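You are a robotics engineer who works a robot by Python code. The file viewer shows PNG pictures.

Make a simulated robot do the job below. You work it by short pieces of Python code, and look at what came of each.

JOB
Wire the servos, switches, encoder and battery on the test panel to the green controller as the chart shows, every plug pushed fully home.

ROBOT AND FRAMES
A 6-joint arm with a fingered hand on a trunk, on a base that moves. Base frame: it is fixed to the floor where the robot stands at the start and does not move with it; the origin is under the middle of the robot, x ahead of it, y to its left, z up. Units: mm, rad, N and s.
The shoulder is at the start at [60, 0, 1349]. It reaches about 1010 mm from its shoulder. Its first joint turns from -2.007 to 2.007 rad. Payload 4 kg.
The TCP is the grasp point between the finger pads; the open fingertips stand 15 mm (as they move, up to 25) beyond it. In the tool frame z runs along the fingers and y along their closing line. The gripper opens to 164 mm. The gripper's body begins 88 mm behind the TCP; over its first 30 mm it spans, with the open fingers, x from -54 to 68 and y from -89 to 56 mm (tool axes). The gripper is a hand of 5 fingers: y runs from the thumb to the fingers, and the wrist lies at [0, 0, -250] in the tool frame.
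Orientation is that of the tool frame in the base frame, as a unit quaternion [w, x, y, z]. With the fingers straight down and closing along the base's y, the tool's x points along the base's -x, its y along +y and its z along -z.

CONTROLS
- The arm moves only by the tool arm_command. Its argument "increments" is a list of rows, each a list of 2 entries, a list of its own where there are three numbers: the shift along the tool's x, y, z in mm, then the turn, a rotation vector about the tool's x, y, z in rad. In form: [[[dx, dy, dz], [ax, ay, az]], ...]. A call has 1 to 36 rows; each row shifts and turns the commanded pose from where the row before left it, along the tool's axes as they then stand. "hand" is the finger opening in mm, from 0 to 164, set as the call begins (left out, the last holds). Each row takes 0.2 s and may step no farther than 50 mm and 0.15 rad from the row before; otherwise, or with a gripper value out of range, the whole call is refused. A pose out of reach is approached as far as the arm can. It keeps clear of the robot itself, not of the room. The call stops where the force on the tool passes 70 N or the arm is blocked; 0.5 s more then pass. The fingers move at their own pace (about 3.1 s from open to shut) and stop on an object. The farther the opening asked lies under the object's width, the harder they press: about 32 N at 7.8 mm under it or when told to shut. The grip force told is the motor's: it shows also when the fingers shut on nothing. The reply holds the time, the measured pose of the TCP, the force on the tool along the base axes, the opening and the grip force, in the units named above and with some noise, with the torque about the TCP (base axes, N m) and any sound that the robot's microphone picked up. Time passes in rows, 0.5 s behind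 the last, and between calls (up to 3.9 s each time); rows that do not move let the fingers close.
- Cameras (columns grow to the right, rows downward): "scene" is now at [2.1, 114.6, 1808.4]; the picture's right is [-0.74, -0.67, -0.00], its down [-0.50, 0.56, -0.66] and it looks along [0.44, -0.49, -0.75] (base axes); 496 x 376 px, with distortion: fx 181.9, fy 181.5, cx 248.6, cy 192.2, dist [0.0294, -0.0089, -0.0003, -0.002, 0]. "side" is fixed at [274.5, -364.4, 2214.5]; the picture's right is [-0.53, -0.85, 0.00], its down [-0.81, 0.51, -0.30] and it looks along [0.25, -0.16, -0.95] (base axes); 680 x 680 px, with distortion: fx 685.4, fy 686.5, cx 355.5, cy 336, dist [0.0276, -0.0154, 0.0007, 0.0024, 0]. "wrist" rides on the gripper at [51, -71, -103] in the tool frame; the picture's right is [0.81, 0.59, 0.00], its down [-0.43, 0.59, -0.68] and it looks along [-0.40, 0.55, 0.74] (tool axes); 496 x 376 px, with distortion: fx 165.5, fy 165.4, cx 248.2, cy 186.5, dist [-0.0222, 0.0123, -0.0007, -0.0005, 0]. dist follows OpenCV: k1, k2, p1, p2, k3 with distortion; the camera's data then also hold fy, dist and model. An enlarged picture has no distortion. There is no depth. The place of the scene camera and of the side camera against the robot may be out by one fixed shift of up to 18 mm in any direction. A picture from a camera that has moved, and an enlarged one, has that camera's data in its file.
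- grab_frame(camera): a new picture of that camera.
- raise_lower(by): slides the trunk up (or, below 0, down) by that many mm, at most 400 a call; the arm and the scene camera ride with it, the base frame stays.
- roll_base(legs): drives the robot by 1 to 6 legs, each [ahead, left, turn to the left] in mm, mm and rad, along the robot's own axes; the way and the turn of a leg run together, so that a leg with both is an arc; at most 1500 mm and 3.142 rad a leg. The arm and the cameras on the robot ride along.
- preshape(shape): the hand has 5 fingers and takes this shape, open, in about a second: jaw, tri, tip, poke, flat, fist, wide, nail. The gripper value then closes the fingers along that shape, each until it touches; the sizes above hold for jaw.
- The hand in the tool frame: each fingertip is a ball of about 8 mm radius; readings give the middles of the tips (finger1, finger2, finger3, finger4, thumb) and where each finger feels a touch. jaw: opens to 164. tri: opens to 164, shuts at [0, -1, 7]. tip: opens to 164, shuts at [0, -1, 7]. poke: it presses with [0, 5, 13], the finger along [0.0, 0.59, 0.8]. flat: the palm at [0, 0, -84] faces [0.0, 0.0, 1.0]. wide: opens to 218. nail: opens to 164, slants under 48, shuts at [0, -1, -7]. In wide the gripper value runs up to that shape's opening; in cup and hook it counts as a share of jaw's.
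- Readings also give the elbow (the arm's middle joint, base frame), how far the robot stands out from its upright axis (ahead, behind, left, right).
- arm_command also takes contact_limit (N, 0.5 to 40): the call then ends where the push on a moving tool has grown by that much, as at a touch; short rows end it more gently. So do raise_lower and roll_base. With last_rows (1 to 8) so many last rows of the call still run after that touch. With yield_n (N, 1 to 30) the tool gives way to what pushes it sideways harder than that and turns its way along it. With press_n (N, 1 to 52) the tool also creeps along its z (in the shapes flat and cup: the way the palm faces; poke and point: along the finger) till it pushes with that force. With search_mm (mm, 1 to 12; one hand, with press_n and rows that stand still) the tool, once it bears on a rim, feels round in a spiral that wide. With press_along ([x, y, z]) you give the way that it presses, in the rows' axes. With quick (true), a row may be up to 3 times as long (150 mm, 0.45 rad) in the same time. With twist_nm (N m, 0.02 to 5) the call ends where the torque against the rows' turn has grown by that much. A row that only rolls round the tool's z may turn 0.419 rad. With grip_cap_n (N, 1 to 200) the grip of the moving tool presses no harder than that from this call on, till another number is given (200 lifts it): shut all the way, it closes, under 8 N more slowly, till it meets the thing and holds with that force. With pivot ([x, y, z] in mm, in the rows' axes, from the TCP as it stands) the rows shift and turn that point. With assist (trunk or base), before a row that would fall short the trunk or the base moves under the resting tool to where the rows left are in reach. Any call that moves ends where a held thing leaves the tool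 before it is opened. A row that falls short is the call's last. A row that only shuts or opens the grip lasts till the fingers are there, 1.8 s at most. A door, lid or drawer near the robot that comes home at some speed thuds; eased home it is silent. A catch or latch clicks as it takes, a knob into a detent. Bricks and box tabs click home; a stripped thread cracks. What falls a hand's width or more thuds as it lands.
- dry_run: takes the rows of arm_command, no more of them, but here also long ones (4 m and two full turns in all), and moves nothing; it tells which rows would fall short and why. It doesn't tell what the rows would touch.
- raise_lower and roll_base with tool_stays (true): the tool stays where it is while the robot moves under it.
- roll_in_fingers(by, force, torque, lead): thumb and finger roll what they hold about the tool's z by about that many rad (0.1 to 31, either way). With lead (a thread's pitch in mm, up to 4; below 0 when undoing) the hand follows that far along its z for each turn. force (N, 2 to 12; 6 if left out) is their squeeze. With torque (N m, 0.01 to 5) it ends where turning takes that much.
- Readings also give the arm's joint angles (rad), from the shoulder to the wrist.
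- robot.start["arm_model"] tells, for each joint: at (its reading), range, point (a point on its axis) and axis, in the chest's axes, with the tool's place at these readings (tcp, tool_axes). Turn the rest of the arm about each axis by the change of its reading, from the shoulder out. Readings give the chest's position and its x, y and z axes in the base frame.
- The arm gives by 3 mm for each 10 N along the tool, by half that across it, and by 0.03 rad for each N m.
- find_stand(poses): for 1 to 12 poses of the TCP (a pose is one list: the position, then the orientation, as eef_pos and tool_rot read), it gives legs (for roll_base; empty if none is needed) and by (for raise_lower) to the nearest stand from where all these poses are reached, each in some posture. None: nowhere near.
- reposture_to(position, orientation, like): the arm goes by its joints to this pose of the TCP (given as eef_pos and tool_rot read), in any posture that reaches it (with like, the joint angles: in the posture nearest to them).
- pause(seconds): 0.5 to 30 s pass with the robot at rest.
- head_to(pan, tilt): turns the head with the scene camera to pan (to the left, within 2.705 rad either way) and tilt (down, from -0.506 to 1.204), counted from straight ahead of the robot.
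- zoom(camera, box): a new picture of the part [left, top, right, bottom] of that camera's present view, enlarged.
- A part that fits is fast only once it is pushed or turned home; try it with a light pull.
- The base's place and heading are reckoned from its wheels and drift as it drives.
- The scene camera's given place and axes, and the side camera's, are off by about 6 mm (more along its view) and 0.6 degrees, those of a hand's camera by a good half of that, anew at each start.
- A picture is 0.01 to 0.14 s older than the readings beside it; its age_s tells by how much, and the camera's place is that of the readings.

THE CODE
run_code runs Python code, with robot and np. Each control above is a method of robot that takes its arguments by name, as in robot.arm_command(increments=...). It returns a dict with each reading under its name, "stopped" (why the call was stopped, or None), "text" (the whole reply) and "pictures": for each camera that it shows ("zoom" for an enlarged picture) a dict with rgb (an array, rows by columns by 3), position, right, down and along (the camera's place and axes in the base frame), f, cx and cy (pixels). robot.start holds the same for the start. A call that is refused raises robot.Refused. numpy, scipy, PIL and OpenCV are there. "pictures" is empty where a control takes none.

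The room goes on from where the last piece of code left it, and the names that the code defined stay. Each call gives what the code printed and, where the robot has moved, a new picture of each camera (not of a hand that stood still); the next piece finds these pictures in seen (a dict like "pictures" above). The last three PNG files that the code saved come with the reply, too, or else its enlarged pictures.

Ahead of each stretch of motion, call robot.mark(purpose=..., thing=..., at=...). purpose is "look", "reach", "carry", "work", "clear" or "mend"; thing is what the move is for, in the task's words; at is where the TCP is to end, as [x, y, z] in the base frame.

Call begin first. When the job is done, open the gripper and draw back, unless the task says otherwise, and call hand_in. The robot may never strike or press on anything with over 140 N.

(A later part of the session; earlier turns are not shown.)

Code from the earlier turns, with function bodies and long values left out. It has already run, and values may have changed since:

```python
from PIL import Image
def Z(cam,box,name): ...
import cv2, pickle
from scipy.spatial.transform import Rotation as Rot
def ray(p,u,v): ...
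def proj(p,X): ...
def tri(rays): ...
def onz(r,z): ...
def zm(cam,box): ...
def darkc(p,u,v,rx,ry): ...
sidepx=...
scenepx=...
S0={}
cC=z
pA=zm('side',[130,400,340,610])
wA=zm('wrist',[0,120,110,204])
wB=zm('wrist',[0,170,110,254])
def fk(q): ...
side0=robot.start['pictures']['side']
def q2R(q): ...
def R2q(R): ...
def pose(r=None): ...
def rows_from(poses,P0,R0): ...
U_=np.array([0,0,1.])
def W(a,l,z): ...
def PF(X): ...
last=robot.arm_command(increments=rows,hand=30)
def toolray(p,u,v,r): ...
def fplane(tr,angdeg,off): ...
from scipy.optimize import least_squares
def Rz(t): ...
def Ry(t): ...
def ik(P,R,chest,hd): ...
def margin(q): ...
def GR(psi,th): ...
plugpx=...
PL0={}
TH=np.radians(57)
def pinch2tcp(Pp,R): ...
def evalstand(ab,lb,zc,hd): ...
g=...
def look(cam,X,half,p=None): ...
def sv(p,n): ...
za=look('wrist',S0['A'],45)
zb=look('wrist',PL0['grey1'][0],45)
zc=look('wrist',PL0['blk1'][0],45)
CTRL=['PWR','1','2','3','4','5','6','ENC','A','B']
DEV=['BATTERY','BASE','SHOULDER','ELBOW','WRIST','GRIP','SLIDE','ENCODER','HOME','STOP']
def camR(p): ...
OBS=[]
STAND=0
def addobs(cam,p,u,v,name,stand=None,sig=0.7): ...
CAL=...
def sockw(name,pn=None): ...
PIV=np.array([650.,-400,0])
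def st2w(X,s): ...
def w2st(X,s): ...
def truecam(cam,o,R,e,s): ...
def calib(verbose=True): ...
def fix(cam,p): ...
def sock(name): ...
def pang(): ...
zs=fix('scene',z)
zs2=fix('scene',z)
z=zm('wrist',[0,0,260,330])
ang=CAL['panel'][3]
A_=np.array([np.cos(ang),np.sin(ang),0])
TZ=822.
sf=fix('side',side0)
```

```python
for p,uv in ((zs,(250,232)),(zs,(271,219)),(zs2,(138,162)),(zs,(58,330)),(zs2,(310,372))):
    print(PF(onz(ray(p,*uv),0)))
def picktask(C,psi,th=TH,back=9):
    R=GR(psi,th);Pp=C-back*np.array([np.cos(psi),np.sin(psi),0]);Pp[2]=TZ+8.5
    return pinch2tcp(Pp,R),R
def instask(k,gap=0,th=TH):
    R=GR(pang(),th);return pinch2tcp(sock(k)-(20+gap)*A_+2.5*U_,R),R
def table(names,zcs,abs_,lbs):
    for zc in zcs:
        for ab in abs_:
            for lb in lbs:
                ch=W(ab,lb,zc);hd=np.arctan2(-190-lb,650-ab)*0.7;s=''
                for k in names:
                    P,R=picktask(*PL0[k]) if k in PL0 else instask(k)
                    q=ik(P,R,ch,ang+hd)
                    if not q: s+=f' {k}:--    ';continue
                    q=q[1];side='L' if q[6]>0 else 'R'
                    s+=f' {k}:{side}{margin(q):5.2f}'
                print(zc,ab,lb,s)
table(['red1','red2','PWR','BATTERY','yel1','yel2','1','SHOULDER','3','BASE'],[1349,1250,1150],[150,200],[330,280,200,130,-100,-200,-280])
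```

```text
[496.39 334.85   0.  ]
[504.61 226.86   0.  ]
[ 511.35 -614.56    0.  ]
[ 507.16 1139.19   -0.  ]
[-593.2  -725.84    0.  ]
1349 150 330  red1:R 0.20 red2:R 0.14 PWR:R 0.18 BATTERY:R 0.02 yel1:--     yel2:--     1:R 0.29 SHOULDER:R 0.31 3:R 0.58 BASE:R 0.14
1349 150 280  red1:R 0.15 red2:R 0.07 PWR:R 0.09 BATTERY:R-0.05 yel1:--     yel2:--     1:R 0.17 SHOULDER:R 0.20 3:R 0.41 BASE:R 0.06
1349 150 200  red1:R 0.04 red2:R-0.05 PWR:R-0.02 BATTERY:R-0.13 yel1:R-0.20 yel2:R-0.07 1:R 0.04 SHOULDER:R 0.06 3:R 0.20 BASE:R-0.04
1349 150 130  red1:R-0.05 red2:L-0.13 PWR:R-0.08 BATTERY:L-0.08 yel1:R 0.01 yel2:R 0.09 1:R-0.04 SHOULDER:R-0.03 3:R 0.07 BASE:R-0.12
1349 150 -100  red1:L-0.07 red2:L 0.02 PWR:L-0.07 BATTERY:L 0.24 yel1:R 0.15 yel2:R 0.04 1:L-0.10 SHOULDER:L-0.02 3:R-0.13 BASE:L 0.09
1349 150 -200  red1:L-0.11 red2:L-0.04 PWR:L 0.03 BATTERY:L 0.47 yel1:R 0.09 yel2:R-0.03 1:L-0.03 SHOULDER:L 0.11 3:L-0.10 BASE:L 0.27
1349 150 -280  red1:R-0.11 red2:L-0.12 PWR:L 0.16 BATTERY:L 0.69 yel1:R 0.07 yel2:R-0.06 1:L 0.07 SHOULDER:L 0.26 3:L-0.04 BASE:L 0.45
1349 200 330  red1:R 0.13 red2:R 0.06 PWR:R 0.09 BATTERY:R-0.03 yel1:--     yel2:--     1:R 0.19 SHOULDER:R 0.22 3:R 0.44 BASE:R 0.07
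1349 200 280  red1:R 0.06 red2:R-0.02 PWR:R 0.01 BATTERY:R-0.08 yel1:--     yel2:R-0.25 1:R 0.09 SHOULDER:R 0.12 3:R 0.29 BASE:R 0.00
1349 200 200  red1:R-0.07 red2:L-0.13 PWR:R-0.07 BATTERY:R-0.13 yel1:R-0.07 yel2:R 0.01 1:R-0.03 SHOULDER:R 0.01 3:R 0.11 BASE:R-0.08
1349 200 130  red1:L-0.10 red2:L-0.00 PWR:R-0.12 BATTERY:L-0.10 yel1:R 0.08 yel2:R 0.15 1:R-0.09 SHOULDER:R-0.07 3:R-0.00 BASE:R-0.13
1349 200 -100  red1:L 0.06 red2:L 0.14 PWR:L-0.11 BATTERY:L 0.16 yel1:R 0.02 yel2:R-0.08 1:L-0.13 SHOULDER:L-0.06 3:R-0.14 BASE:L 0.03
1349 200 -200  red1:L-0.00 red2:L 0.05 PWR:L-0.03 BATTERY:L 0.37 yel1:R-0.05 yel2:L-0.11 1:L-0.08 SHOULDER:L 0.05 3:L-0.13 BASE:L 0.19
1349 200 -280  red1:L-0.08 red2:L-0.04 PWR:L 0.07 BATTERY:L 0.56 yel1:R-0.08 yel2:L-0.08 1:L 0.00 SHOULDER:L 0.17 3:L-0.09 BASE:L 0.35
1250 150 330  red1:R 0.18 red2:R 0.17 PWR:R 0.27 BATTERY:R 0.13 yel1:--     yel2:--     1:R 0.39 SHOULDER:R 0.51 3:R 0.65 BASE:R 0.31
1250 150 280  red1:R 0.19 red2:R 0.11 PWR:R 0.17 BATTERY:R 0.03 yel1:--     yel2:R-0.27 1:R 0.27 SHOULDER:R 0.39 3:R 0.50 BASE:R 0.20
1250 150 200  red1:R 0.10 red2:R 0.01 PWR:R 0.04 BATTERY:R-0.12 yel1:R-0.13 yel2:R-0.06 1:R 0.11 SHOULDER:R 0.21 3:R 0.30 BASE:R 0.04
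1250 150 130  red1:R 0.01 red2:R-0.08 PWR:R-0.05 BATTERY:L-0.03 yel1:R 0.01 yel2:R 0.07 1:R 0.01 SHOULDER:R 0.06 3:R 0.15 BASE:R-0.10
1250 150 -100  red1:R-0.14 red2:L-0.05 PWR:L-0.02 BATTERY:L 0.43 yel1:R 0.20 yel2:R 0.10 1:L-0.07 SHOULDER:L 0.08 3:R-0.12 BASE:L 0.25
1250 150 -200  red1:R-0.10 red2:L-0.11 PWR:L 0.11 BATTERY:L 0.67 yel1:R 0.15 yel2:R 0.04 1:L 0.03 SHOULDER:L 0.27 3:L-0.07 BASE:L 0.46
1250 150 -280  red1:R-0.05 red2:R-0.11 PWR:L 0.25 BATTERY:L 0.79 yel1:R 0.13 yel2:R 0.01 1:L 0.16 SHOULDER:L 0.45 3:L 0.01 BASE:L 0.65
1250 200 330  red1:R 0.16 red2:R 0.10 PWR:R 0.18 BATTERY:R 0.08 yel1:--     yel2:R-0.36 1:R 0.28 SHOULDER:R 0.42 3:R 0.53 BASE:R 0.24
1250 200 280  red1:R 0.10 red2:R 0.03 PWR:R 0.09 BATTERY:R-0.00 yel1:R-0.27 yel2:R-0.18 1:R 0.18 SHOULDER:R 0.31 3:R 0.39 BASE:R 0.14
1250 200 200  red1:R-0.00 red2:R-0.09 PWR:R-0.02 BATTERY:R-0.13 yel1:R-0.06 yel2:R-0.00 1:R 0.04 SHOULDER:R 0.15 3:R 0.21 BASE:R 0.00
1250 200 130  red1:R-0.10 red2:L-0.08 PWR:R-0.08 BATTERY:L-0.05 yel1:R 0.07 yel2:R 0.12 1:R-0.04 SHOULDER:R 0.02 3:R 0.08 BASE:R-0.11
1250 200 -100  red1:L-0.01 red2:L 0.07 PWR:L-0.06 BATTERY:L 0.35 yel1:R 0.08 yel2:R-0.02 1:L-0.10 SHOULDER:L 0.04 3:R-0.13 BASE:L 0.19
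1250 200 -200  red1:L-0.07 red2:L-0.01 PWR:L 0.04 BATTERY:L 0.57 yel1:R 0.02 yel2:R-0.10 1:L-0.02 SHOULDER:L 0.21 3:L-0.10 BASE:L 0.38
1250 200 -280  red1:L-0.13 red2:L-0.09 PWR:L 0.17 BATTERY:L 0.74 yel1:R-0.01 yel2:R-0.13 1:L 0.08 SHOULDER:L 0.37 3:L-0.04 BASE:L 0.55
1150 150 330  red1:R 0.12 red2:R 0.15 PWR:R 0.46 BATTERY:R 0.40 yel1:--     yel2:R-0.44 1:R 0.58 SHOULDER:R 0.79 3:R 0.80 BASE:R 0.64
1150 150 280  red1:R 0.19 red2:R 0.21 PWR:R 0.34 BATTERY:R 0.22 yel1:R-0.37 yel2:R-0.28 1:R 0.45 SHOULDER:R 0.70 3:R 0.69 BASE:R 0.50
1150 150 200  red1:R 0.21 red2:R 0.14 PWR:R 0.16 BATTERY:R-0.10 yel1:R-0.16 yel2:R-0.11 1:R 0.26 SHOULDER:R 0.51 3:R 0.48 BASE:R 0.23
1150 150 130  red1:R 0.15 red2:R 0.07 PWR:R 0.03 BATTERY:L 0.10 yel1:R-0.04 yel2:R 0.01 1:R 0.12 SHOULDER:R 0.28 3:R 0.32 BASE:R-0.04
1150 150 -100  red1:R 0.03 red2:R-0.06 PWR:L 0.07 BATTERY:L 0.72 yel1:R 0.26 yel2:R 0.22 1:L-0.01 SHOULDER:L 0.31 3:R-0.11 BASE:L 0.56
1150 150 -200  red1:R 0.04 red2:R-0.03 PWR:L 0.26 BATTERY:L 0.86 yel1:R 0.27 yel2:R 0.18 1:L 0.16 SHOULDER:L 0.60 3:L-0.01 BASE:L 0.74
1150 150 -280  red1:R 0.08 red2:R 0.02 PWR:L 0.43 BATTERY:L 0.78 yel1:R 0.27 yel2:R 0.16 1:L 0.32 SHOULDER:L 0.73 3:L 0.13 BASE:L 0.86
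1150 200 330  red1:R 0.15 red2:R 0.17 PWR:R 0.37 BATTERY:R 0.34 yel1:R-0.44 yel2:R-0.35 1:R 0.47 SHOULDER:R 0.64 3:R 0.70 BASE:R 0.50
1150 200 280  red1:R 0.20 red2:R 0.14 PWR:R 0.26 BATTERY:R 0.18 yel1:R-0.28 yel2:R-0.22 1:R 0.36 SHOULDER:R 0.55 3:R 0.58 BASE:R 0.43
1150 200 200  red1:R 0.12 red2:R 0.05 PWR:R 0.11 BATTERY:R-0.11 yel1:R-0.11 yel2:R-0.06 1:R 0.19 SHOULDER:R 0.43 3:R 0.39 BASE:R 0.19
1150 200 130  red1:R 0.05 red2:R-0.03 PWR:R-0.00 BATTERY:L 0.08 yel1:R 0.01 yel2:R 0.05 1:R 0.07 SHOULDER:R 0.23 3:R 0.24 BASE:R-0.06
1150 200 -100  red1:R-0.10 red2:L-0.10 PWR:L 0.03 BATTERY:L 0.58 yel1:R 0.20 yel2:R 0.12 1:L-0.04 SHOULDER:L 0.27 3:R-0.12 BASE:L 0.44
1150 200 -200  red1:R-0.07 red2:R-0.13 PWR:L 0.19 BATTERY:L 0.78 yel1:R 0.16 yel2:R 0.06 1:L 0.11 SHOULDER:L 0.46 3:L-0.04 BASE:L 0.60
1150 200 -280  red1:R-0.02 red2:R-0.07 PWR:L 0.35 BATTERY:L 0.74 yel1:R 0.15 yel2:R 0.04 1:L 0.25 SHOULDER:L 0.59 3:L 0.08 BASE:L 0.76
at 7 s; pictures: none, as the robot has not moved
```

```python
def famq(P,R,ch,hd,fam):
    s=ik(P,R,ch,hd)
    if not s: return None
    return s[0] if np.sign(s[0][4])==fam else s[1]
def table2(names,zcs,abs_,lbs,fam):
    print('              '+' '.join(f'{k[:6]:>6}' for k in names))
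    for zc in zcs:
        for ab in abs_:
            for lb in lbs:
                ch=W(ab,lb,zc);hd=np.arctan2(-190-lb,650-ab)*0.5;s=''
                for k in names:
                    P,R=picktask(*PL0[k]) if k in PL0 else instask(k)
                    q=famq(P,R,ch,ang+hd,fam)
                    if q is None: s+='     --';continue
                    s+=f' {margin(q):5.2f}'+('+' if q[5]>0 else '-') if abs(q[5])>0.15 else f' {margin(q):5.2f}s'
                print(f'{zc} {ab} {lb:5d}',s)
print(ik(*picktask(*PL0['yel2']),W(150,-100,1150),ang))
fam=np.sign(ik(*picktask(*PL0['yel2']),W(150,-100,1150),ang)[0][4])
table2(['red1','red2','blk1','yel1','teal1','blue1','brown1','grey1','green1','purp2','org1'],[1250,1150,1070],[130,190],[100,0,-100,-200,-300],fam)
table2(CTRL+DEV,[1250,1150,1070],[130,190],[100,0,-100,-200,-300],fam)
```

```text
[array([0.43, 0.84, 0.  , 1.96, 1.08, 1.13, 0.36]), array([ 0.43,  0.84,  0.  ,  1.96, -2.06, -1.13, -2.78])]
                red1   red2   blk1   yel1  teal1  blue1 brown1  grey1 green1  purp2   org1
1250 130   100   0.39+  0.41+  0.09-  0.03+     -- -0.00-     --     --  0.50+ -0.20+     --
1250 130     0   0.42+  0.42+  0.05-  0.18+     -- -0.01-     -- -0.41+  0.60+ -0.06- -0.40+
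1250 130  -100   0.43+  0.41+  0.03-  0.29+ -0.07+ -0.01- -0.13+ -0.17+  0.62+ -0.03- -0.13+
1250 130  -200   0.46+  0.43+  0.03-  0.36+  0.07+  0.04-  0.07+ -0.02+  0.60+ -0.03-  0.06+
1250 130  -300   0.53+  0.49+  0.02-  0.42+  0.18+  0.13-  0.21+  0.10+  0.44+ -0.06-  0.20+
1250 190   100   0.41+  0.41+ -0.04-  0.10+     -- -0.09-     --     --  0.48+ -0.05+     --
1250 190     0   0.40+  0.32+ -0.07-  0.24+ -0.10+ -0.11- -0.36+ -0.25+  0.55+ -0.27+ -0.28+
1250 190  -100   0.37+  0.29+ -0.06-  0.33+  0.05+ -0.14- -0.05+ -0.06+  0.56+ -0.10- -0.05+
1250 190  -200   0.39+  0.34+ -0.05-  0.39+  0.17+ -0.11-  0.13+  0.09+  0.53+ -0.10-  0.13+
1250 190  -300   0.45+  0.37+ -0.04-  0.43+  0.25+ -0.02-  0.26+  0.20+  0.45+ -0.14-  0.28+
1150 130   100   0.36+  0.38+  0.20- -0.01+     --  0.08-     --     --  0.50+ -0.19+     --
1150 130     0   0.40+  0.30+  0.14-  0.13+ -0.26+  0.10-     -- -0.43+  0.60+ -0.03- -0.42+
1150 130  -100   0.37+  0.28+  0.10-  0.24+ -0.08+  0.13- -0.15+ -0.23+  0.65+  0.02- -0.19+
1150 130  -200   0.41+  0.33+  0.06-  0.33+  0.05+  0.18-  0.03+ -0.09+  0.66+  0.04- -0.03+
1150 130  -300   0.52+  0.44+ -0.06-  0.41+  0.15+  0.27-  0.17+  0.02+  0.52+  0.04-  0.11+
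1150 190   100   0.34+  0.24+  0.09-  0.04+ -0.34+ -0.02-     -- -0.56+  0.47+ -0.01+ -0.68+
1150 190     0   0.24+  0.14+  0.04-  0.17+ -0.13+ -0.01- -0.32+ -0.31+  0.55+ -0.27+ -0.33+
1150 190  -100   0.21+  0.12+  0.02-  0.28+  0.01+ -0.00- -0.09+ -0.14+  0.59+ -0.07- -0.13+
1150 190  -200   0.25+  0.17+  0.01-  0.36+  0.13+  0.04-  0.07+  0.00+  0.55+ -0.05-  0.04+
1150 190  -300   0.36+  0.29+ -0.01-  0.42+  0.22+  0.13-  0.20+  0.11+  0.38+ -0.06-  0.18+
1070 130   100   0.32+  0.32+  0.17- -0.08+     --  0.21-     -- -0.85+  0.48+ -0.13s     --
1070 130     0   0.33+  0.22+  0.11-  0.06+ -0.29+  0.25- -0.47+ -0.49+  0.59+  0.02- -0.48+
1070 130  -100   0.30+  0.20+  0.04-  0.18+ -0.12+  0.30- -0.20+ -0.32+  0.66+  0.11- -0.28+
1070 130  -200   0.34+  0.25+ -0.05-  0.29+  0.00+  0.36- -0.03+ -0.18+  0.64+  0.15- -0.12+
1070 130  -300   0.45+  0.37+ -0.17-  0.38+  0.11+  0.44-  0.11+ -0.07+  0.47+  0.19-  0.01+
1070 190   100   0.26+  0.16+  0.23- -0.04+ -0.37+  0.08-     -- -0.62+  0.45+  0.09+ -0.70+
1070 190     0   0.15+  0.05+  0.16-  0.10+ -0.18+  0.13- -0.36+ -0.39+  0.55+ -0.27+ -0.41+
1070 190  -100   0.12+  0.03+  0.11-  0.21+ -0.04+  0.18- -0.16+ -0.23+  0.61+ -0.03- -0.23+
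1070 190  -200   0.17+  0.08+  0.02-  0.31+  0.07+  0.24- -0.00+ -0.10+  0.48+  0.04- -0.07+
1070 190  -300   0.28+  0.22+ -0.09-  0.40+  0.18+  0.32-  0.13+  0.00+  0.31+  0.07-  0.06+
                 PWR      1      2      3      4      5      6    ENC      A      B BATTER   BASE SHOULD  ELBOW  WRIST   GRIP  SLIDE ENCODE   HOME   STOP
1250 130   100  -0.07+  0.06+  0.20+  0.34+  0.48+  0.63+  0.79+  0.80+  0.79+  0.76+  0.02- -0.27+  0.02+  0.31+  0.60+  0.87+  0.83+  0.77+  0.66+     --
1250 130     0  -0.12- -0.21+ -0.08+  0.05+  0.19+  0.33+  0.47+  0.62+  0.78+  0.80+  0.24-  0.06- -0.11- -0.04+  0.25+  0.54+  0.83+  0.84+  0.78+  0.68+
1250 130  -100  -0.01- -0.07- -0.11- -0.22+ -0.09+  0.04+  0.18+  0.32+  0.46+  0.61+  0.47-  0.27-  0.09- -0.08- -0.10+  0.20+  0.49+  0.77+  0.85+  0.79+
1250 130  -200   0.13-  0.06- -0.01- -0.06- -0.11- -0.23+ -0.10+  0.03+  0.17+  0.31+  0.72-  0.51-  0.31-  0.12- -0.05- -0.15+  0.14+  0.43+  0.72+  0.86+
1250 130  -300   0.34-  0.23-  0.14-  0.06- -0.00- -0.06- -0.11- -0.24+ -0.11+  0.02+  0.79-  0.76-  0.55-  0.34-  0.16- -0.02- -0.21+  0.09+  0.38+  0.67+
1250 190   100  -0.07+  0.06+  0.19+  0.32+  0.46+  0.60+  0.72+  0.73+  0.73+  0.71+ -0.01- -0.14-  0.01+  0.29+  0.56+  0.73+  0.77+  0.72+  0.64+  0.34+
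1250 190     0  -0.13- -0.21+ -0.08+  0.05+  0.18+  0.31+  0.45+  0.59+  0.72+  0.73+  0.17-  0.02- -0.11- -0.05+  0.23+  0.51+  0.69+  0.78+  0.73+  0.66+
1250 190  -100  -0.06- -0.09- -0.12- -0.22+ -0.09+  0.04+  0.17+  0.30+  0.44+  0.58+  0.36-  0.19-  0.04- -0.09- -0.10+  0.18+  0.46+  0.66+  0.78+  0.74+
1250 190  -200   0.05- -0.01- -0.06- -0.09- -0.12- -0.23+ -0.10+  0.03+  0.16+  0.30+  0.59-  0.40-  0.22-  0.07- -0.07- -0.15+  0.13+  0.41+  0.63+  0.79+
1250 190  -300   0.23-  0.13-  0.06- -0.00- -0.05- -0.09- -0.12- -0.23+ -0.10+  0.03+  0.74-  0.62-  0.43-  0.25-  0.09- -0.04- -0.20+  0.08+  0.36+  0.60+
1150 130   100  -0.02+  0.14+  0.31+  0.47+  0.63+  0.79+  0.85+  0.83+  0.80+  0.76+  0.21- -0.27+  0.19+  0.59+  0.73+  0.89+  0.84+  0.74+  0.61+     --
1150 130     0  -0.10- -0.19+ -0.03+  0.13+  0.29+  0.46+  0.62+  0.78+  0.85+  0.83+  0.55-  0.27- -0.07-  0.10+  0.51+  0.71+  0.85+  0.85+  0.76+  0.64+
1150 130  -100   0.08- -0.01- -0.09- -0.21+ -0.04+  0.12+  0.28+  0.44+  0.61+  0.77+  0.78-  0.60-  0.33- -0.00-  0.01+  0.44+  0.68+  0.82+  0.87+  0.78+
1150 130  -200   0.29-  0.19-  0.09- -0.00- -0.09- -0.22+ -0.05+  0.11+  0.27+  0.43+  0.87-  0.81-  0.64-  0.38-  0.06- -0.07+  0.37+  0.66+  0.79+  0.88+
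1150 130  -300   0.53-  0.41-  0.30-  0.19-  0.10-  0.01- -0.08- -0.23+ -0.06+  0.10+  0.77-  0.86-  0.84-  0.68-  0.44-  0.13- -0.16+  0.29+  0.64+  0.76+
1150 190   100  -0.03+  0.13+  0.28+  0.44+  0.59+  0.70+  0.78+  0.77+  0.75+  0.72+  0.16- -0.14-  0.16+  0.44+  0.55+  0.70+  0.79+  0.71+  0.60+  0.42+
1150 190     0  -0.11- -0.20+ -0.04+  0.12+  0.27+  0.43+  0.58+  0.69+  0.78+  0.77+  0.45-  0.22- -0.08-  0.07+  0.41+  0.52+  0.67+  0.80+  0.72+  0.63+
1150 190  -100   0.04- -0.04- -0.10- -0.21+ -0.05+  0.11+  0.26+  0.42+  0.57+  0.68+  0.60-  0.47-  0.26- -0.02- -0.01+  0.40+  0.50+  0.63+  0.81+  0.74+
1150 190  -200   0.21-  0.12-  0.04- -0.03- -0.10- -0.22+ -0.06+  0.10+  0.26+  0.41+  0.80-  0.63-  0.49-  0.31-  0.03- -0.08+  0.33+  0.47+  0.61+  0.78+
1150 190  -300   0.41-  0.31-  0.21-  0.12-  0.04- -0.03- -0.10- -0.22+ -0.07+  0.09+  0.73-  0.81-  0.66-  0.51-  0.35-  0.09- -0.16+  0.26+  0.46+  0.58+
1070 130   100   0.08+  0.29+  0.49+  0.67+  0.76+  0.85+  0.88+  0.84+  0.80+  0.74+  0.59- -0.26s  0.59+  0.65+  0.72+  0.82+  0.81+  0.69+  0.54+     --
1070 130     0  -0.07- -0.16+  0.06+  0.27+  0.47+  0.66+  0.75+  0.84+  0.89+  0.85+  0.66-  0.60-  0.06s  0.52+  0.63+  0.70+  0.80+  0.83+  0.72+  0.58+
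1070 130  -100   0.24-  0.10- -0.06- -0.18+  0.04+  0.25+  0.46+  0.64+  0.75+  0.83+  0.75-  0.67-  0.60-  0.24s  0.37s  0.62+  0.69+  0.78+  0.85+  0.74+
1070 130  -200   0.52-  0.39-  0.25-  0.10- -0.05- -0.19+  0.03+  0.24+  0.44+  0.63+  0.85-  0.77-  0.68-  0.62-  0.40s  0.20s  0.61+  0.67+  0.76+  0.87+
1070 130  -300   0.77-  0.65-  0.53-  0.40-  0.26-  0.11- -0.04- -0.21+  0.01+  0.23+  0.72-  0.84-  0.79-  0.70-  0.63-  0.54-  0.01s  0.60+  0.66+  0.74+
1070 190   100   0.05+  0.26+  0.44+  0.50+  0.58+  0.67+  0.77+  0.79+  0.75+  0.71+  0.40- -0.14-  0.40+  0.47+  0.58+  0.70+  0.77+  0.67+  0.55+     --
1070 190     0  -0.08- -0.17+  0.04+  0.24+  0.43+  0.49+  0.57+  0.66+  0.76+  0.79+  0.49-  0.41-  0.03-  0.39+  0.45+  0.55+  0.68+  0.79+  0.69+  0.57+
1070 190  -100   0.18-  0.06- -0.07- -0.19+  0.03+  0.23+  0.42+  0.49+  0.56+  0.65+  0.63-  0.50-  0.42-  0.18-  0.28+  0.43+  0.53+  0.65+  0.77+  0.71+
1070 190  -200   0.42-  0.31-  0.19-  0.07- -0.06- -0.20+  0.02+  0.22+  0.41+  0.48+  0.77-  0.65-  0.52-  0.43-  0.31-  0.13+  0.42+  0.51+  0.63+  0.75+
1070 190  -300   0.64-  0.54-  0.43-  0.31-  0.20-  0.07- -0.05- -0.21+  0.00+  0.21+  0.69-  0.79-  0.67-  0.55-  0.44-  0.38- -0.03+  0.41+  0.49+  0.62+
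at 7 s; pictures: none, as the robot has not moved
```

```python
def leg_to(X,hd,r=None):
    bx,by,bh=(r or last)['robot x, y, heading']
    d=Rz(-bh)@(np.array([X[0]-bx,X[1]-by,0]));t=hd-bh
    if abs(t)>1e-4:
        V=np.array([[np.sin(t),-(1-np.cos(t))],[1-np.cos(t),np.sin(t)]])/t
        d=np.linalg.solve(V,d[:2])
    return [float(d[0]),float(d[1]),float(t)]
def brief(r=None):
    r=r or last
    P,R=pose(r);z=R[:,2]
    print('t',r['clock'],'stop',r['stopped'],'tcp',PF(P),'F',PF(r['ft_force']),'open',r['opening'],'ff',r['finger_force'],'q',r['joint angles'])
    for l in r['text'].split('\n'):
        if l.split(':')[0] not in ('clock','eef_pos','tool_rot','ft_force','opening','finger_force','shape','joint angles','elbow','trunk travel left (down, up)','robot x, y, heading','stands out','chest position','chest axes','head pan, tilt',"joints allow a turn about the tool's z of"): print('   ',l)
robot.mark(purpose='reach',thing='green servo lead, first plug',at=W(590,-470,930).tolist())
last=robot.preshape(shape='tip')
lg=leg_to(W(130,-90,0),ang);print(lg)
last=robot.roll_base(legs=[lg]);STAND=1;CAL['st'][1]=np.zeros(3);brief();print(last['robot x, y, heading'],last.keys())
```

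```text
[117.56383819482807, -112.88631245692432, -0.36208829166877654]
t 9.6 stop None tcp [ 585.95 -469.8  1129.8 ] F [0.15 0.17 0.2 ] open 163.7 ff 0.1 q [0.771, 0.569, 0.0, 1.745, -0.005, 0.834, 1.155]
    torque: [-0.03, -0.01, -0.02]
    fingertips: [[113.0, -35.6, -10.4], [51.9, 72.5, 6.4], [-53.0, 72.0, 8.2], [-113.5, -36.0, -10.0], [0.0, -90.0, 6.3]]
[94.1, -126.5, -0.366] dict_keys(['stopped', 'text', 'clock', 'eef_pos', 'tool_rot', 'ft_force', 'torque', 'opening', 'finger_force', 'shape', 'fingertips', 'joint angles', 'elbow', 'trunk travel left (down, up)', 'robot x, y, heading', 'stands out', 'chest position', 'chest axes', 'head pan, tilt', 'pictures'])
at 10 s; pictures: scene, wrist, side
```

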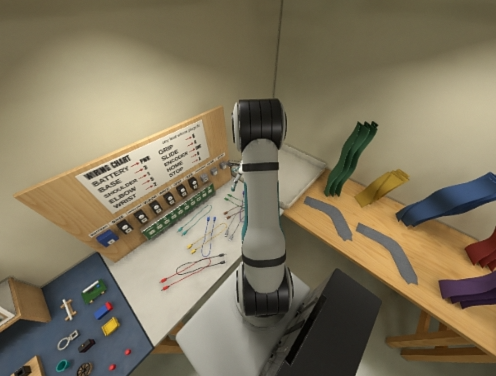

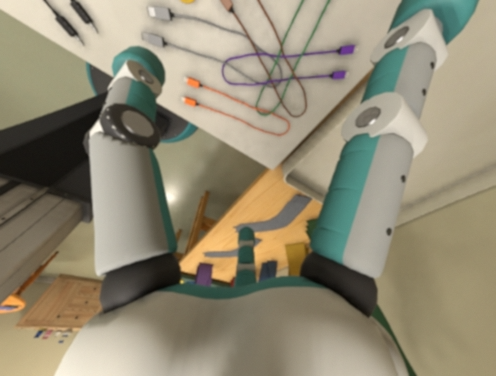

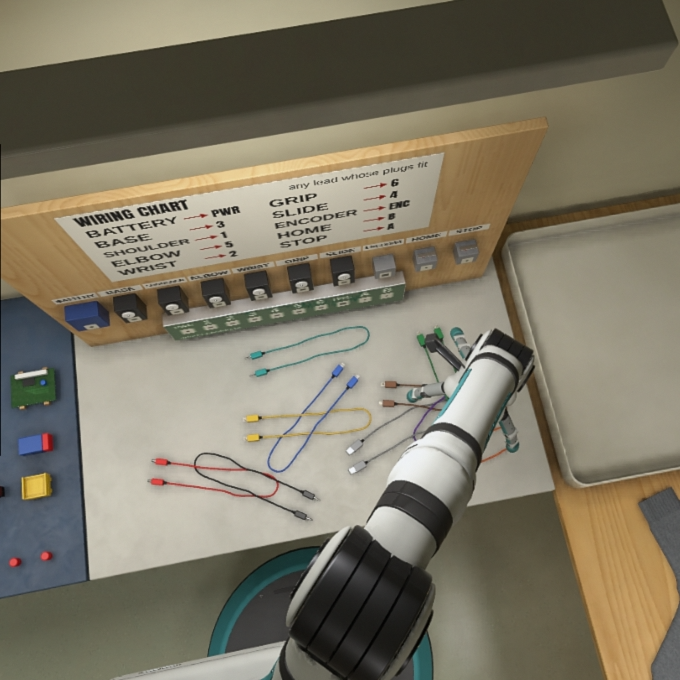

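```python
def rect(p,C,e1,e2,w,h,res):
    xs=(np.arange(int(w/res))-(int(w/res)-1)/2)*res;ys=(np.arange(int(h/res))-(int(h/res)-1)/2)*res
    X=C+xs[None,:,None]*e1+ys[:,None,None]*e2
    uv=proj(p,X.reshape(-1,3)).reshape(len(ys),len(xs),2).astype(np.float32)
    return cv2.remap(p['rgb'],uv[...,0],uv[...,1],cv2.INTER_CUBIC,borderMode=cv2.BORDER_CONSTANT),xs,ys
def axes():
    t=pang();return np.array([np.cos(t),np.sin(t),0]),np.array([-np.sin(t),np.cos(t),0])
FULL={}
def lookf(cam,X,mm):
    "enlarged, corrected picture about mm around X"
    key=(cam,last['clock'])
    if key not in FULL: FULL[key]=robot.grab_frame(camera=cam)['pictures'][cam]
    p=fix(cam,FULL[key]);H,Wd=p['rgb'].shape[:2]
    if (X-p['position'])@p['along']<10: return None
    u,v=proj(p,X)
    if not(2<u<Wd-2 and 2<v<H-2): return None
    ex=max(np.abs(proj(p,X+mm*e)-[u,v]).max() for e in np.vstack([np.eye(3),-np.eye(3)]))
    hx=min(max(ex*Wd/H,Wd/16),Wd/2);hy=hx*H/Wd
    u=np.clip(u,hx,Wd-hx);v=np.clip(v,hy,H-hy)
    return fix(cam,zm(cam,[u-hx,v-hy,u+hx,v+hy]))
HOLE={k:(9.5,4.) for k in CTRL+DEV};HOLE.update({'PWR':(6,6),'BATTERY':(6,6),'A':(4,4),'B':(4,4),'HOME':(4,4),'STOP':(4,4),'ENC':(13,9),'ENCODER':(13,9)})
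def findsock(cam,k,rng=12,p=None):
    C=sock(k);a,l=axes();p=p or lookf(cam,C,16+rng)
    if p is None: return None
    res=.2;im,xs,ys=rect(p,C,-l,-U_,28+2*rng,28+2*rng,res)
    g=im.astype(np.float32)[...,0]*.5+im.astype(np.float32)[...,1]*.5
    n=int(26/res);t=(np.arange(n)-(n-1)/2)*res;XX,YY=np.meshgrid(t,t)
    T=np.where((abs(XX)<10.5)&(abs(YY)<10.5),1.,0.25);hw,hh=HOLE[k]
    T[((XX/hw*2)**2+(YY/hh*2)**2<1) if hw==hh else ((abs(XX)<hw/2)&(abs(YY)<hh/2))]=0
    m=cv2.matchTemplate(g,cv2.GaussianBlur(T.astype(np.float32),(0,0),2),cv2.TM_CCOEFF_NORMED)
    _,sc,_,(j,i)=cv2.minMaxLoc(m);u,v=j+(n-1)/2,i+(n-1)/2
    rx,ry=int((hw/2+2.2)/res),int((hh/2+2.2)/res)
    try:
        for it in range(3):
            u0,v0=int(round(u)),int(round(v));w=g[v0-ry:v0+ry+1,u0-rx:u0+rx+1]
            hi=np.percentile(w,85);lo=np.percentile(w,3);mm=np.clip((hi-w)/(hi-lo)-.2,0,.4)
            yy,xx=np.mgrid[v0-ry:v0+ry+1,u0-rx:u0+rx+1];u,v=(mm*xx).sum()/mm.sum(),(mm*yy).sum()/mm.sum()
    except Exception: return None
    dx,dy=xs[0]+u*res,ys[0]+v*res
    X=C-l*dx-U_*dy
    th=cv2.getRectSubPix(im,(150,150),(float(u),float(v)));cv2.drawMarker(th,(75,75),(255,0,0),cv2.MARKER_CROSS,9,1)
    cv2.putText(th,f'{k[:4]} {sc:.2f}',(2,12),0,.4,(255,255,0))
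    return dict(k=k,sc=sc,d=(dx,dy),X=X,p=p,uv=proj(p,X),th=th,cam=cam)
def mosaic(ims,nc=7):
    ims=list(ims)
    if not ims: return np.zeros((10,10,3),np.uint8)
    while len(ims)%nc: ims.append(np.zeros_like(ims[0]))
    return np.vstack([np.hstack(ims[i:i+nc]) for i in range(0,len(ims),nc)])
def scan(cam,names=None,rng=10,minsc=.8,add=True):
    out=[]
    for k in names or CTRL+DEV:
        f=findsock(cam,k,rng)
        if f and f['sc']>minsc:
            out.append(f)
            if add: addobs(cam,f['p']['raw'],*f['uv'],k,sig=0.5)
    print(cam,[(f['k'],round(f['d'][0],1),round(f['d'][1],1)) for f in out])
    return out
fs=scan('scene',minsc=.6,add=False);sv(mosaic([f['th'] for f in fs]),'a')
fs2=scan('side',minsc=.6,add=False);sv(mosaic([f['th'] for f in fs2]),'b')
```

```text
scene [('BATTERY', np.float64(3.7), np.float64(5.0)), ('BASE', np.float64(4.0), np.float64(5.1)), ('SHOULDER', np.float64(4.4), np.float64(5.2)), ('ELBOW', np.float64(4.6), np.float64(5.3)), ('WRIST', np.float64(5.5), np.float64(5.5)), ('GRIP', np.float64(6.1), np.float64(5.7)), ('SLIDE', np.float64(6.6), np.float64(6.2)), ('ENCODER', np.float64(7.3), np.float64(6.4)), ('HOME', np.float64(8.0), np.float64(6.6)), ('STOP', np.float64(8.9), np.float64(6.8))]
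side [('BATTERY', np.float64(-0.0), np.float64(0.5)), ('BASE', np.float64(-0.1), np.float64(0.4)), ('SHOULDER', np.float64(-0.1), np.float64(0.4)), ('ELBOW', np.float64(-0.1), np.float64(0.5)), ('WRIST', np.float64(-0.0), np.float64(0.1)), ('GRIP', np.float64(0.1), np.float64(0.3)), ('SLIDE', np.float64(0.2), np.float64(0.2)), ('ENCODER', np.float64(0.1), np.float64(0.4)), ('HOME', np.float64(0.1), np.float64(0.4)), ('STOP', np.float64(0.3), np.float64(0.6))]
at 10 s; pictures: a.png, b.png
```

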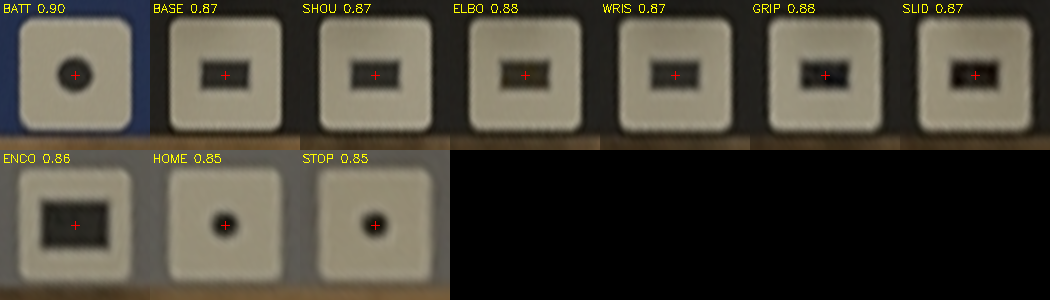

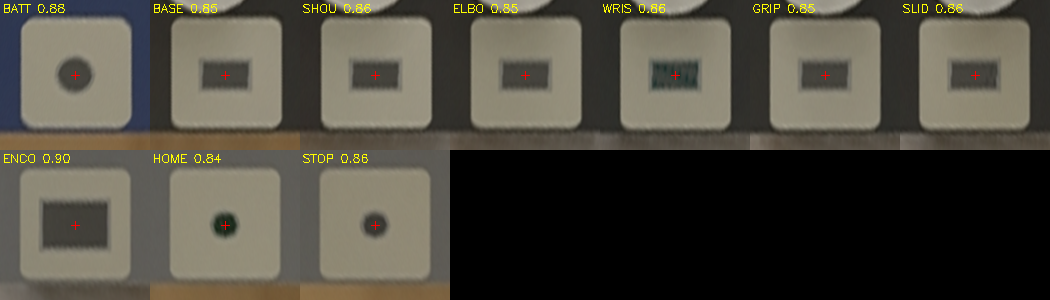

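```python
a,l=axes()
ims=[]
for cam in ('side','scene'):
    for k in ('1','ENC'):
        p=lookf(cam,sock(k),80);im,_,_=rect(p,sock(k)+10*U_,-l,-U_,160,80,.25);ims.append(im)
sv(mosaic(ims,2),'a')
ims=[]
for cam in ('side','scene'):
    for k in ('BASE','HOME'):
        p=lookf(cam,sock(k),80);im,_,_=rect(p,sock(k)+20*U_+40*l,-l,-U_,160,100,.25);ims.append(im)
sv(mosaic(ims,2),'b')
print([(k,findsock('side',k)['sc']) for k in CTRL])
```

```text
[('PWR', 0.5410603880882263), ('1', 0.5263986587524414), ('2', 0.5087172985076904), ('3', 0.5171105861663818), ('4', 0.4976584315299988), ('5', 0.4974396228790283), ('6', 0.512633740901947), ('ENC', 0.5798837542533875), ('A', 0.5382582545280457), ('B', 0.5358572602272034)]
at 10 s; pictures: a.png, b.png
```

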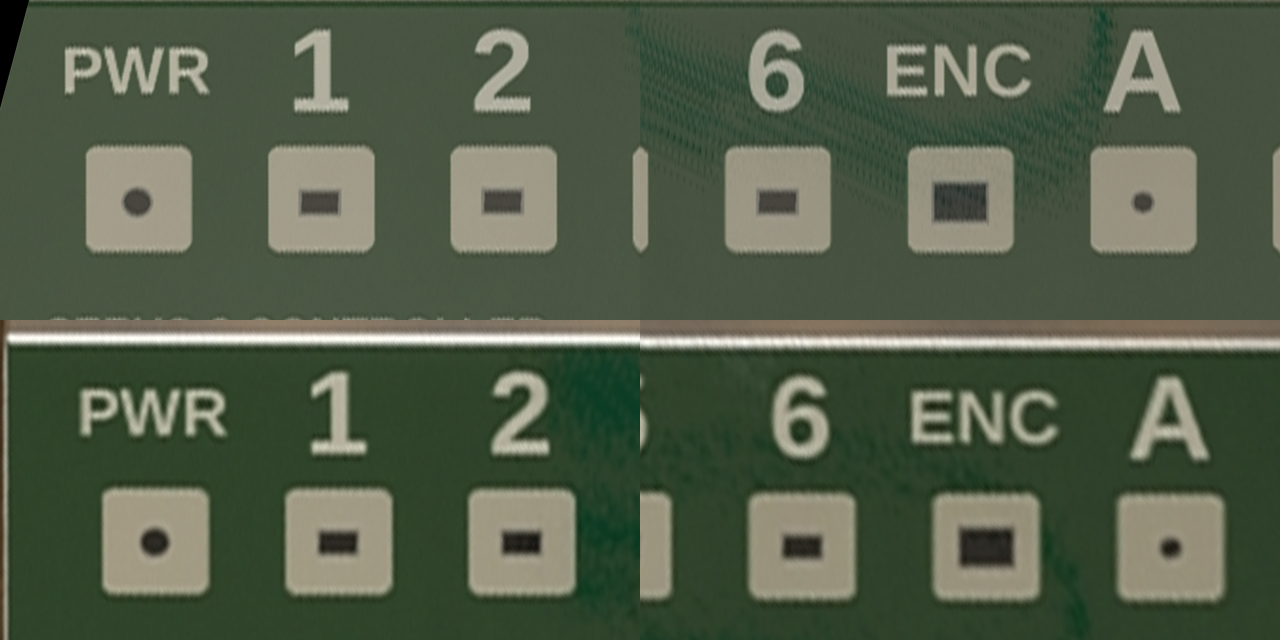

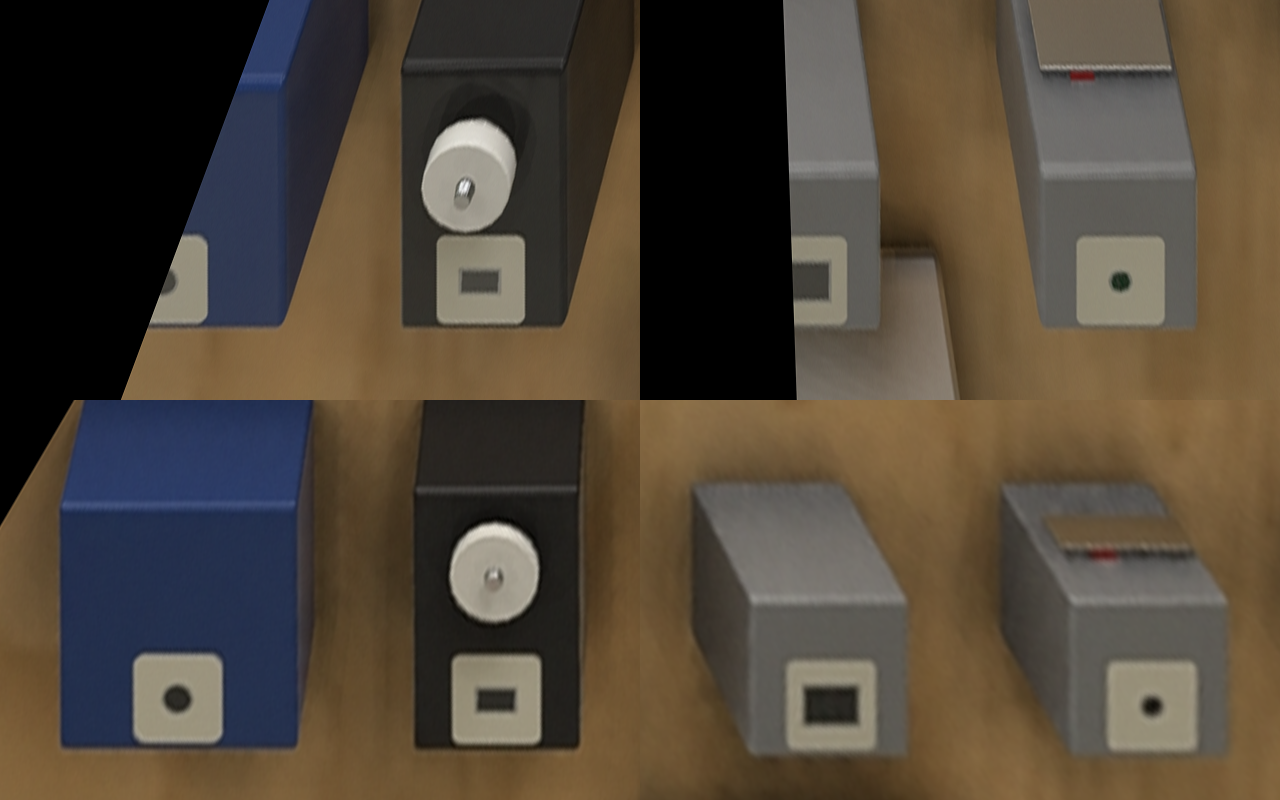

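```python
HOLE={k:(10,6.) for k in CTRL+DEV};HOLE.update({'PWR':(7,7),'BATTERY':(7,7),'A':(5,5),'B':(5,5),'HOME':(5,5),'STOP':(5,5),'ENC':(14,10),'ENCODER':(14,10)})
def findsock(cam,k,rng=12,p=None):
    C=sock(k);a,l=axes();p=p or lookf(cam,C,18+rng)
    if p is None: return None
    res=.2;im,xs,ys=rect(p,C,-l,-U_,32+2*rng,32+2*rng,res)
    g=im.astype(np.float32)[...,0]*.5+im.astype(np.float32)[...,1]*.5
    ps=13.1 if k in CTRL else 11
    n=int((2*ps+3.5)/res);t=(np.arange(n)-(n-1)/2)*res;XX,YY=np.meshgrid(t,t)
    T=np.where((abs(XX)<ps)&(abs(YY)<ps),1.,0.3);hw,hh=HOLE[k]
    T[((XX/hw*2)**2+(YY/hh*2)**2<1) if hw==hh else ((abs(XX)<hw/2)&(abs(YY)<hh/2))]=0.1
    m=cv2.matchTemplate(g,cv2.GaussianBlur(T.astype(np.float32),(0,0),2),cv2.TM_CCOEFF_NORMED)
    _,sc,_,(j,i)=cv2.minMaxLoc(m);u,v=j+(n-1)/2,i+(n-1)/2
    rx,ry=int((hw/2+2.)/res),int((hh/2+2.)/res)
    try:
        for it in range(3):
            u0,v0=int(round(u)),int(round(v));w=g[v0-ry:v0+ry+1,u0-rx:u0+rx+1]
            hi=np.percentile(w,85);lo=np.percentile(w,3);mm=np.clip((hi-w)/(hi-lo)-.2,0,.4)
            yy,xx=np.mgrid[v0-ry:v0+ry+1,u0-rx:u0+rx+1];u,v=(mm*xx).sum()/mm.sum(),(mm*yy).sum()/mm.sum()
    except Exception: return None
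    if not np.isfinite(u+v): return None
    dx,dy=xs[0]+u*res,ys[0]+v*res
    X=C-l*dx-U_*dy
    th=cv2.getRectSubPix(im,(150,150),(float(u),float(v)));cv2.drawMarker(th,(75,75),(255,0,0),cv2.MARKER_CROSS,9,1)
    cv2.putText(th,f'{k[:4]} {sc:.2f}',(2,12),0,.4,(255,255,0))
    return dict(k=k,sc=sc,d=(float(dx),float(dy)),X=X,p=p,uv=proj(p,X),th=th,cam=cam)
OBS[:]=[o for o in OBS if not(o['cam']=='side' and o['name'] in CTRL+DEV)]
fs=scan('scene');fs2=scan('side');calib()
robot.mark(purpose='reach',thing='green servo lead, first plug',at=W(586,-470,940).tolist())
last=robot.raise_lower(by=-190);brief()
fs=scan('scene');calib();sv(mosaic([f['th'] for f in fs]),'a')
```

```text
scene [('PWR', 4.6, 5.4), ('1', 4.5, 5.7), ('2', 4.8, 5.9), ('3', 5.1, 6.1), ('4', 5.7, 6.2), ('5', 5.8, 6.6), ('6', 6.2, 6.8), ('ENC', 6.6, 6.8), ('A', 7.0, 7.1), ('B', 7.4, 6.9), ('BATTERY', 3.7, 5.0), ('BASE', 4.0, 5.1), ('SHOULDER', 4.4, 5.2), ('ELBOW', 4.6, 5.3), ('WRIST', 5.5, 5.5), ('GRIP', 6.1, 5.7), ('SLIDE', 6.6, 6.2), ('ENCODER', 7.3, 6.4), ('HOME', 8.0, 6.6), ('STOP', 8.9, 6.8)]
side [('PWR', 0.0, 0.2), ('1', -0.0, 0.7), ('2', 0.0, 0.3), ('3', -0.0, 0.4), ('4', 0.0, 0.5), ('5', 0.0, 0.4), ('6', 0.0, 0.3), ('ENC', 0.1, 0.5), ('A', 0.1, 0.6), ('B', 0.0, 0.3), ('BATTERY', -0.0, 0.5), ('BASE', -0.1, 0.4), ('SHOULDER', -0.1, 0.4), ('ELBOW', -0.1, 0.5), ('WRIST', -0.0, 0.1), ('GRIP', 0.1, 0.3), ('SLIDE', 0.2, 0.2), ('ENCODER', 0.1, 0.4), ('HOME', 0.1, 0.4), ('STOP', 0.3, 0.6)]
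panel [ 751.4987 -496.6647  896.3551   -0.3675   45.6254   79.3619  114.0752   -0.0355   -0.0498]
wrist [ 0.8254  0.2803  1.232   0.0007 -0.0017  0.0011]
side [ 7.7473 -9.9317  1.6313  0.0034 -0.0085 -0.0072]
scene [ 6.4377 -6.8736  1.7437 -0.0077 -0.0026  0.0033]
sd panel [4.0959 2.5129 4.729  0.0048 0.3732 0.6554 1.0914 0.171  0.6939] wrist [2.3383 2.772  3.0225 0.0035 0.0031 0.0038]
st {0: array([0., 0., 0.]), 1: array([5.8453, 1.8925, 0.0029])}
wrist 12 rms 0.44 max 0.88
side 22 rms 0.11 max 0.37
scene 41 rms 0.17 max 0.58
t 12.4 stop None tcp [ 584.93 -468.27  939.5 ] F [ 0.04 -0.09  0.1 ] open 163.7 ff 0.0 q [0.773, 0.567, 0.0, 1.745, -0.005, 0.836, 1.155]
    torque: [-0.01, 0.03, -0.01]
    fingertips: [[113.0, -35.6, -10.4], [51.9, 72.5, 6.4], [-53.0, 72.0, 8.2], [-113.5, -36.0, -10.0], [0.0, -90.0, 6.3]]
scene [('PWR', -0.1, 1.6), ('1', -0.1, 1.4), ('2', -0.3, 1.5), ('3', 0.1, 1.5), ('4', -0.1, 1.7), ('5', 0.1, 1.4), ('6', -0.1, 1.6), ('ENC', 0.1, 1.4), ('A', 0.1, 1.4), ('B', -0.0, 1.6), ('BATTERY', 0.0, 1.4), ('BASE', -0.2, 1.4), ('SHOULDER', -0.1, 1.6), ('ELBOW', -0.1, 1.4), ('WRIST', -0.3, 1.4), ('GRIP', -0.0, 1.4), ('SLIDE', 0.0, 1.4), ('ENCODER', -0.0, 1.4), ('HOME', 0.1, 1.4), ('STOP', -0.4, 1.3)]
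panel [ 754.6547 -497.405   893.5296   -0.3678   45.9361   79.896   114.8581   -0.0268    0.0363]
wrist [ 1.3653 -0.8817  0.489   0.0011 -0.002   0.0008]
side [  7.4742 -12.7302  -4.2602   0.0026  -0.0084  -0.0069]
scene [ 5.4252 -7.1913 -3.2798 -0.0083 -0.0024  0.0033]
sd panel [2.0033 2.3828 3.5015 0.0048 0.1007 0.177  0.5815 0.1544 0.5631] wrist [2.2667 2.4668 2.8897 0.0034 0.0031 0.0037]
st {0: array([0., 0., 0.]), 1: array([5.3139, 0.5895, 0.0031])}
wrist 12 rms 0.48 max 1.06
side 22 rms 0.12 max 0.4
scene 61 rms 0.17 max 0.61
at 12 s; pictures: scene, wrist, side, a.png
```

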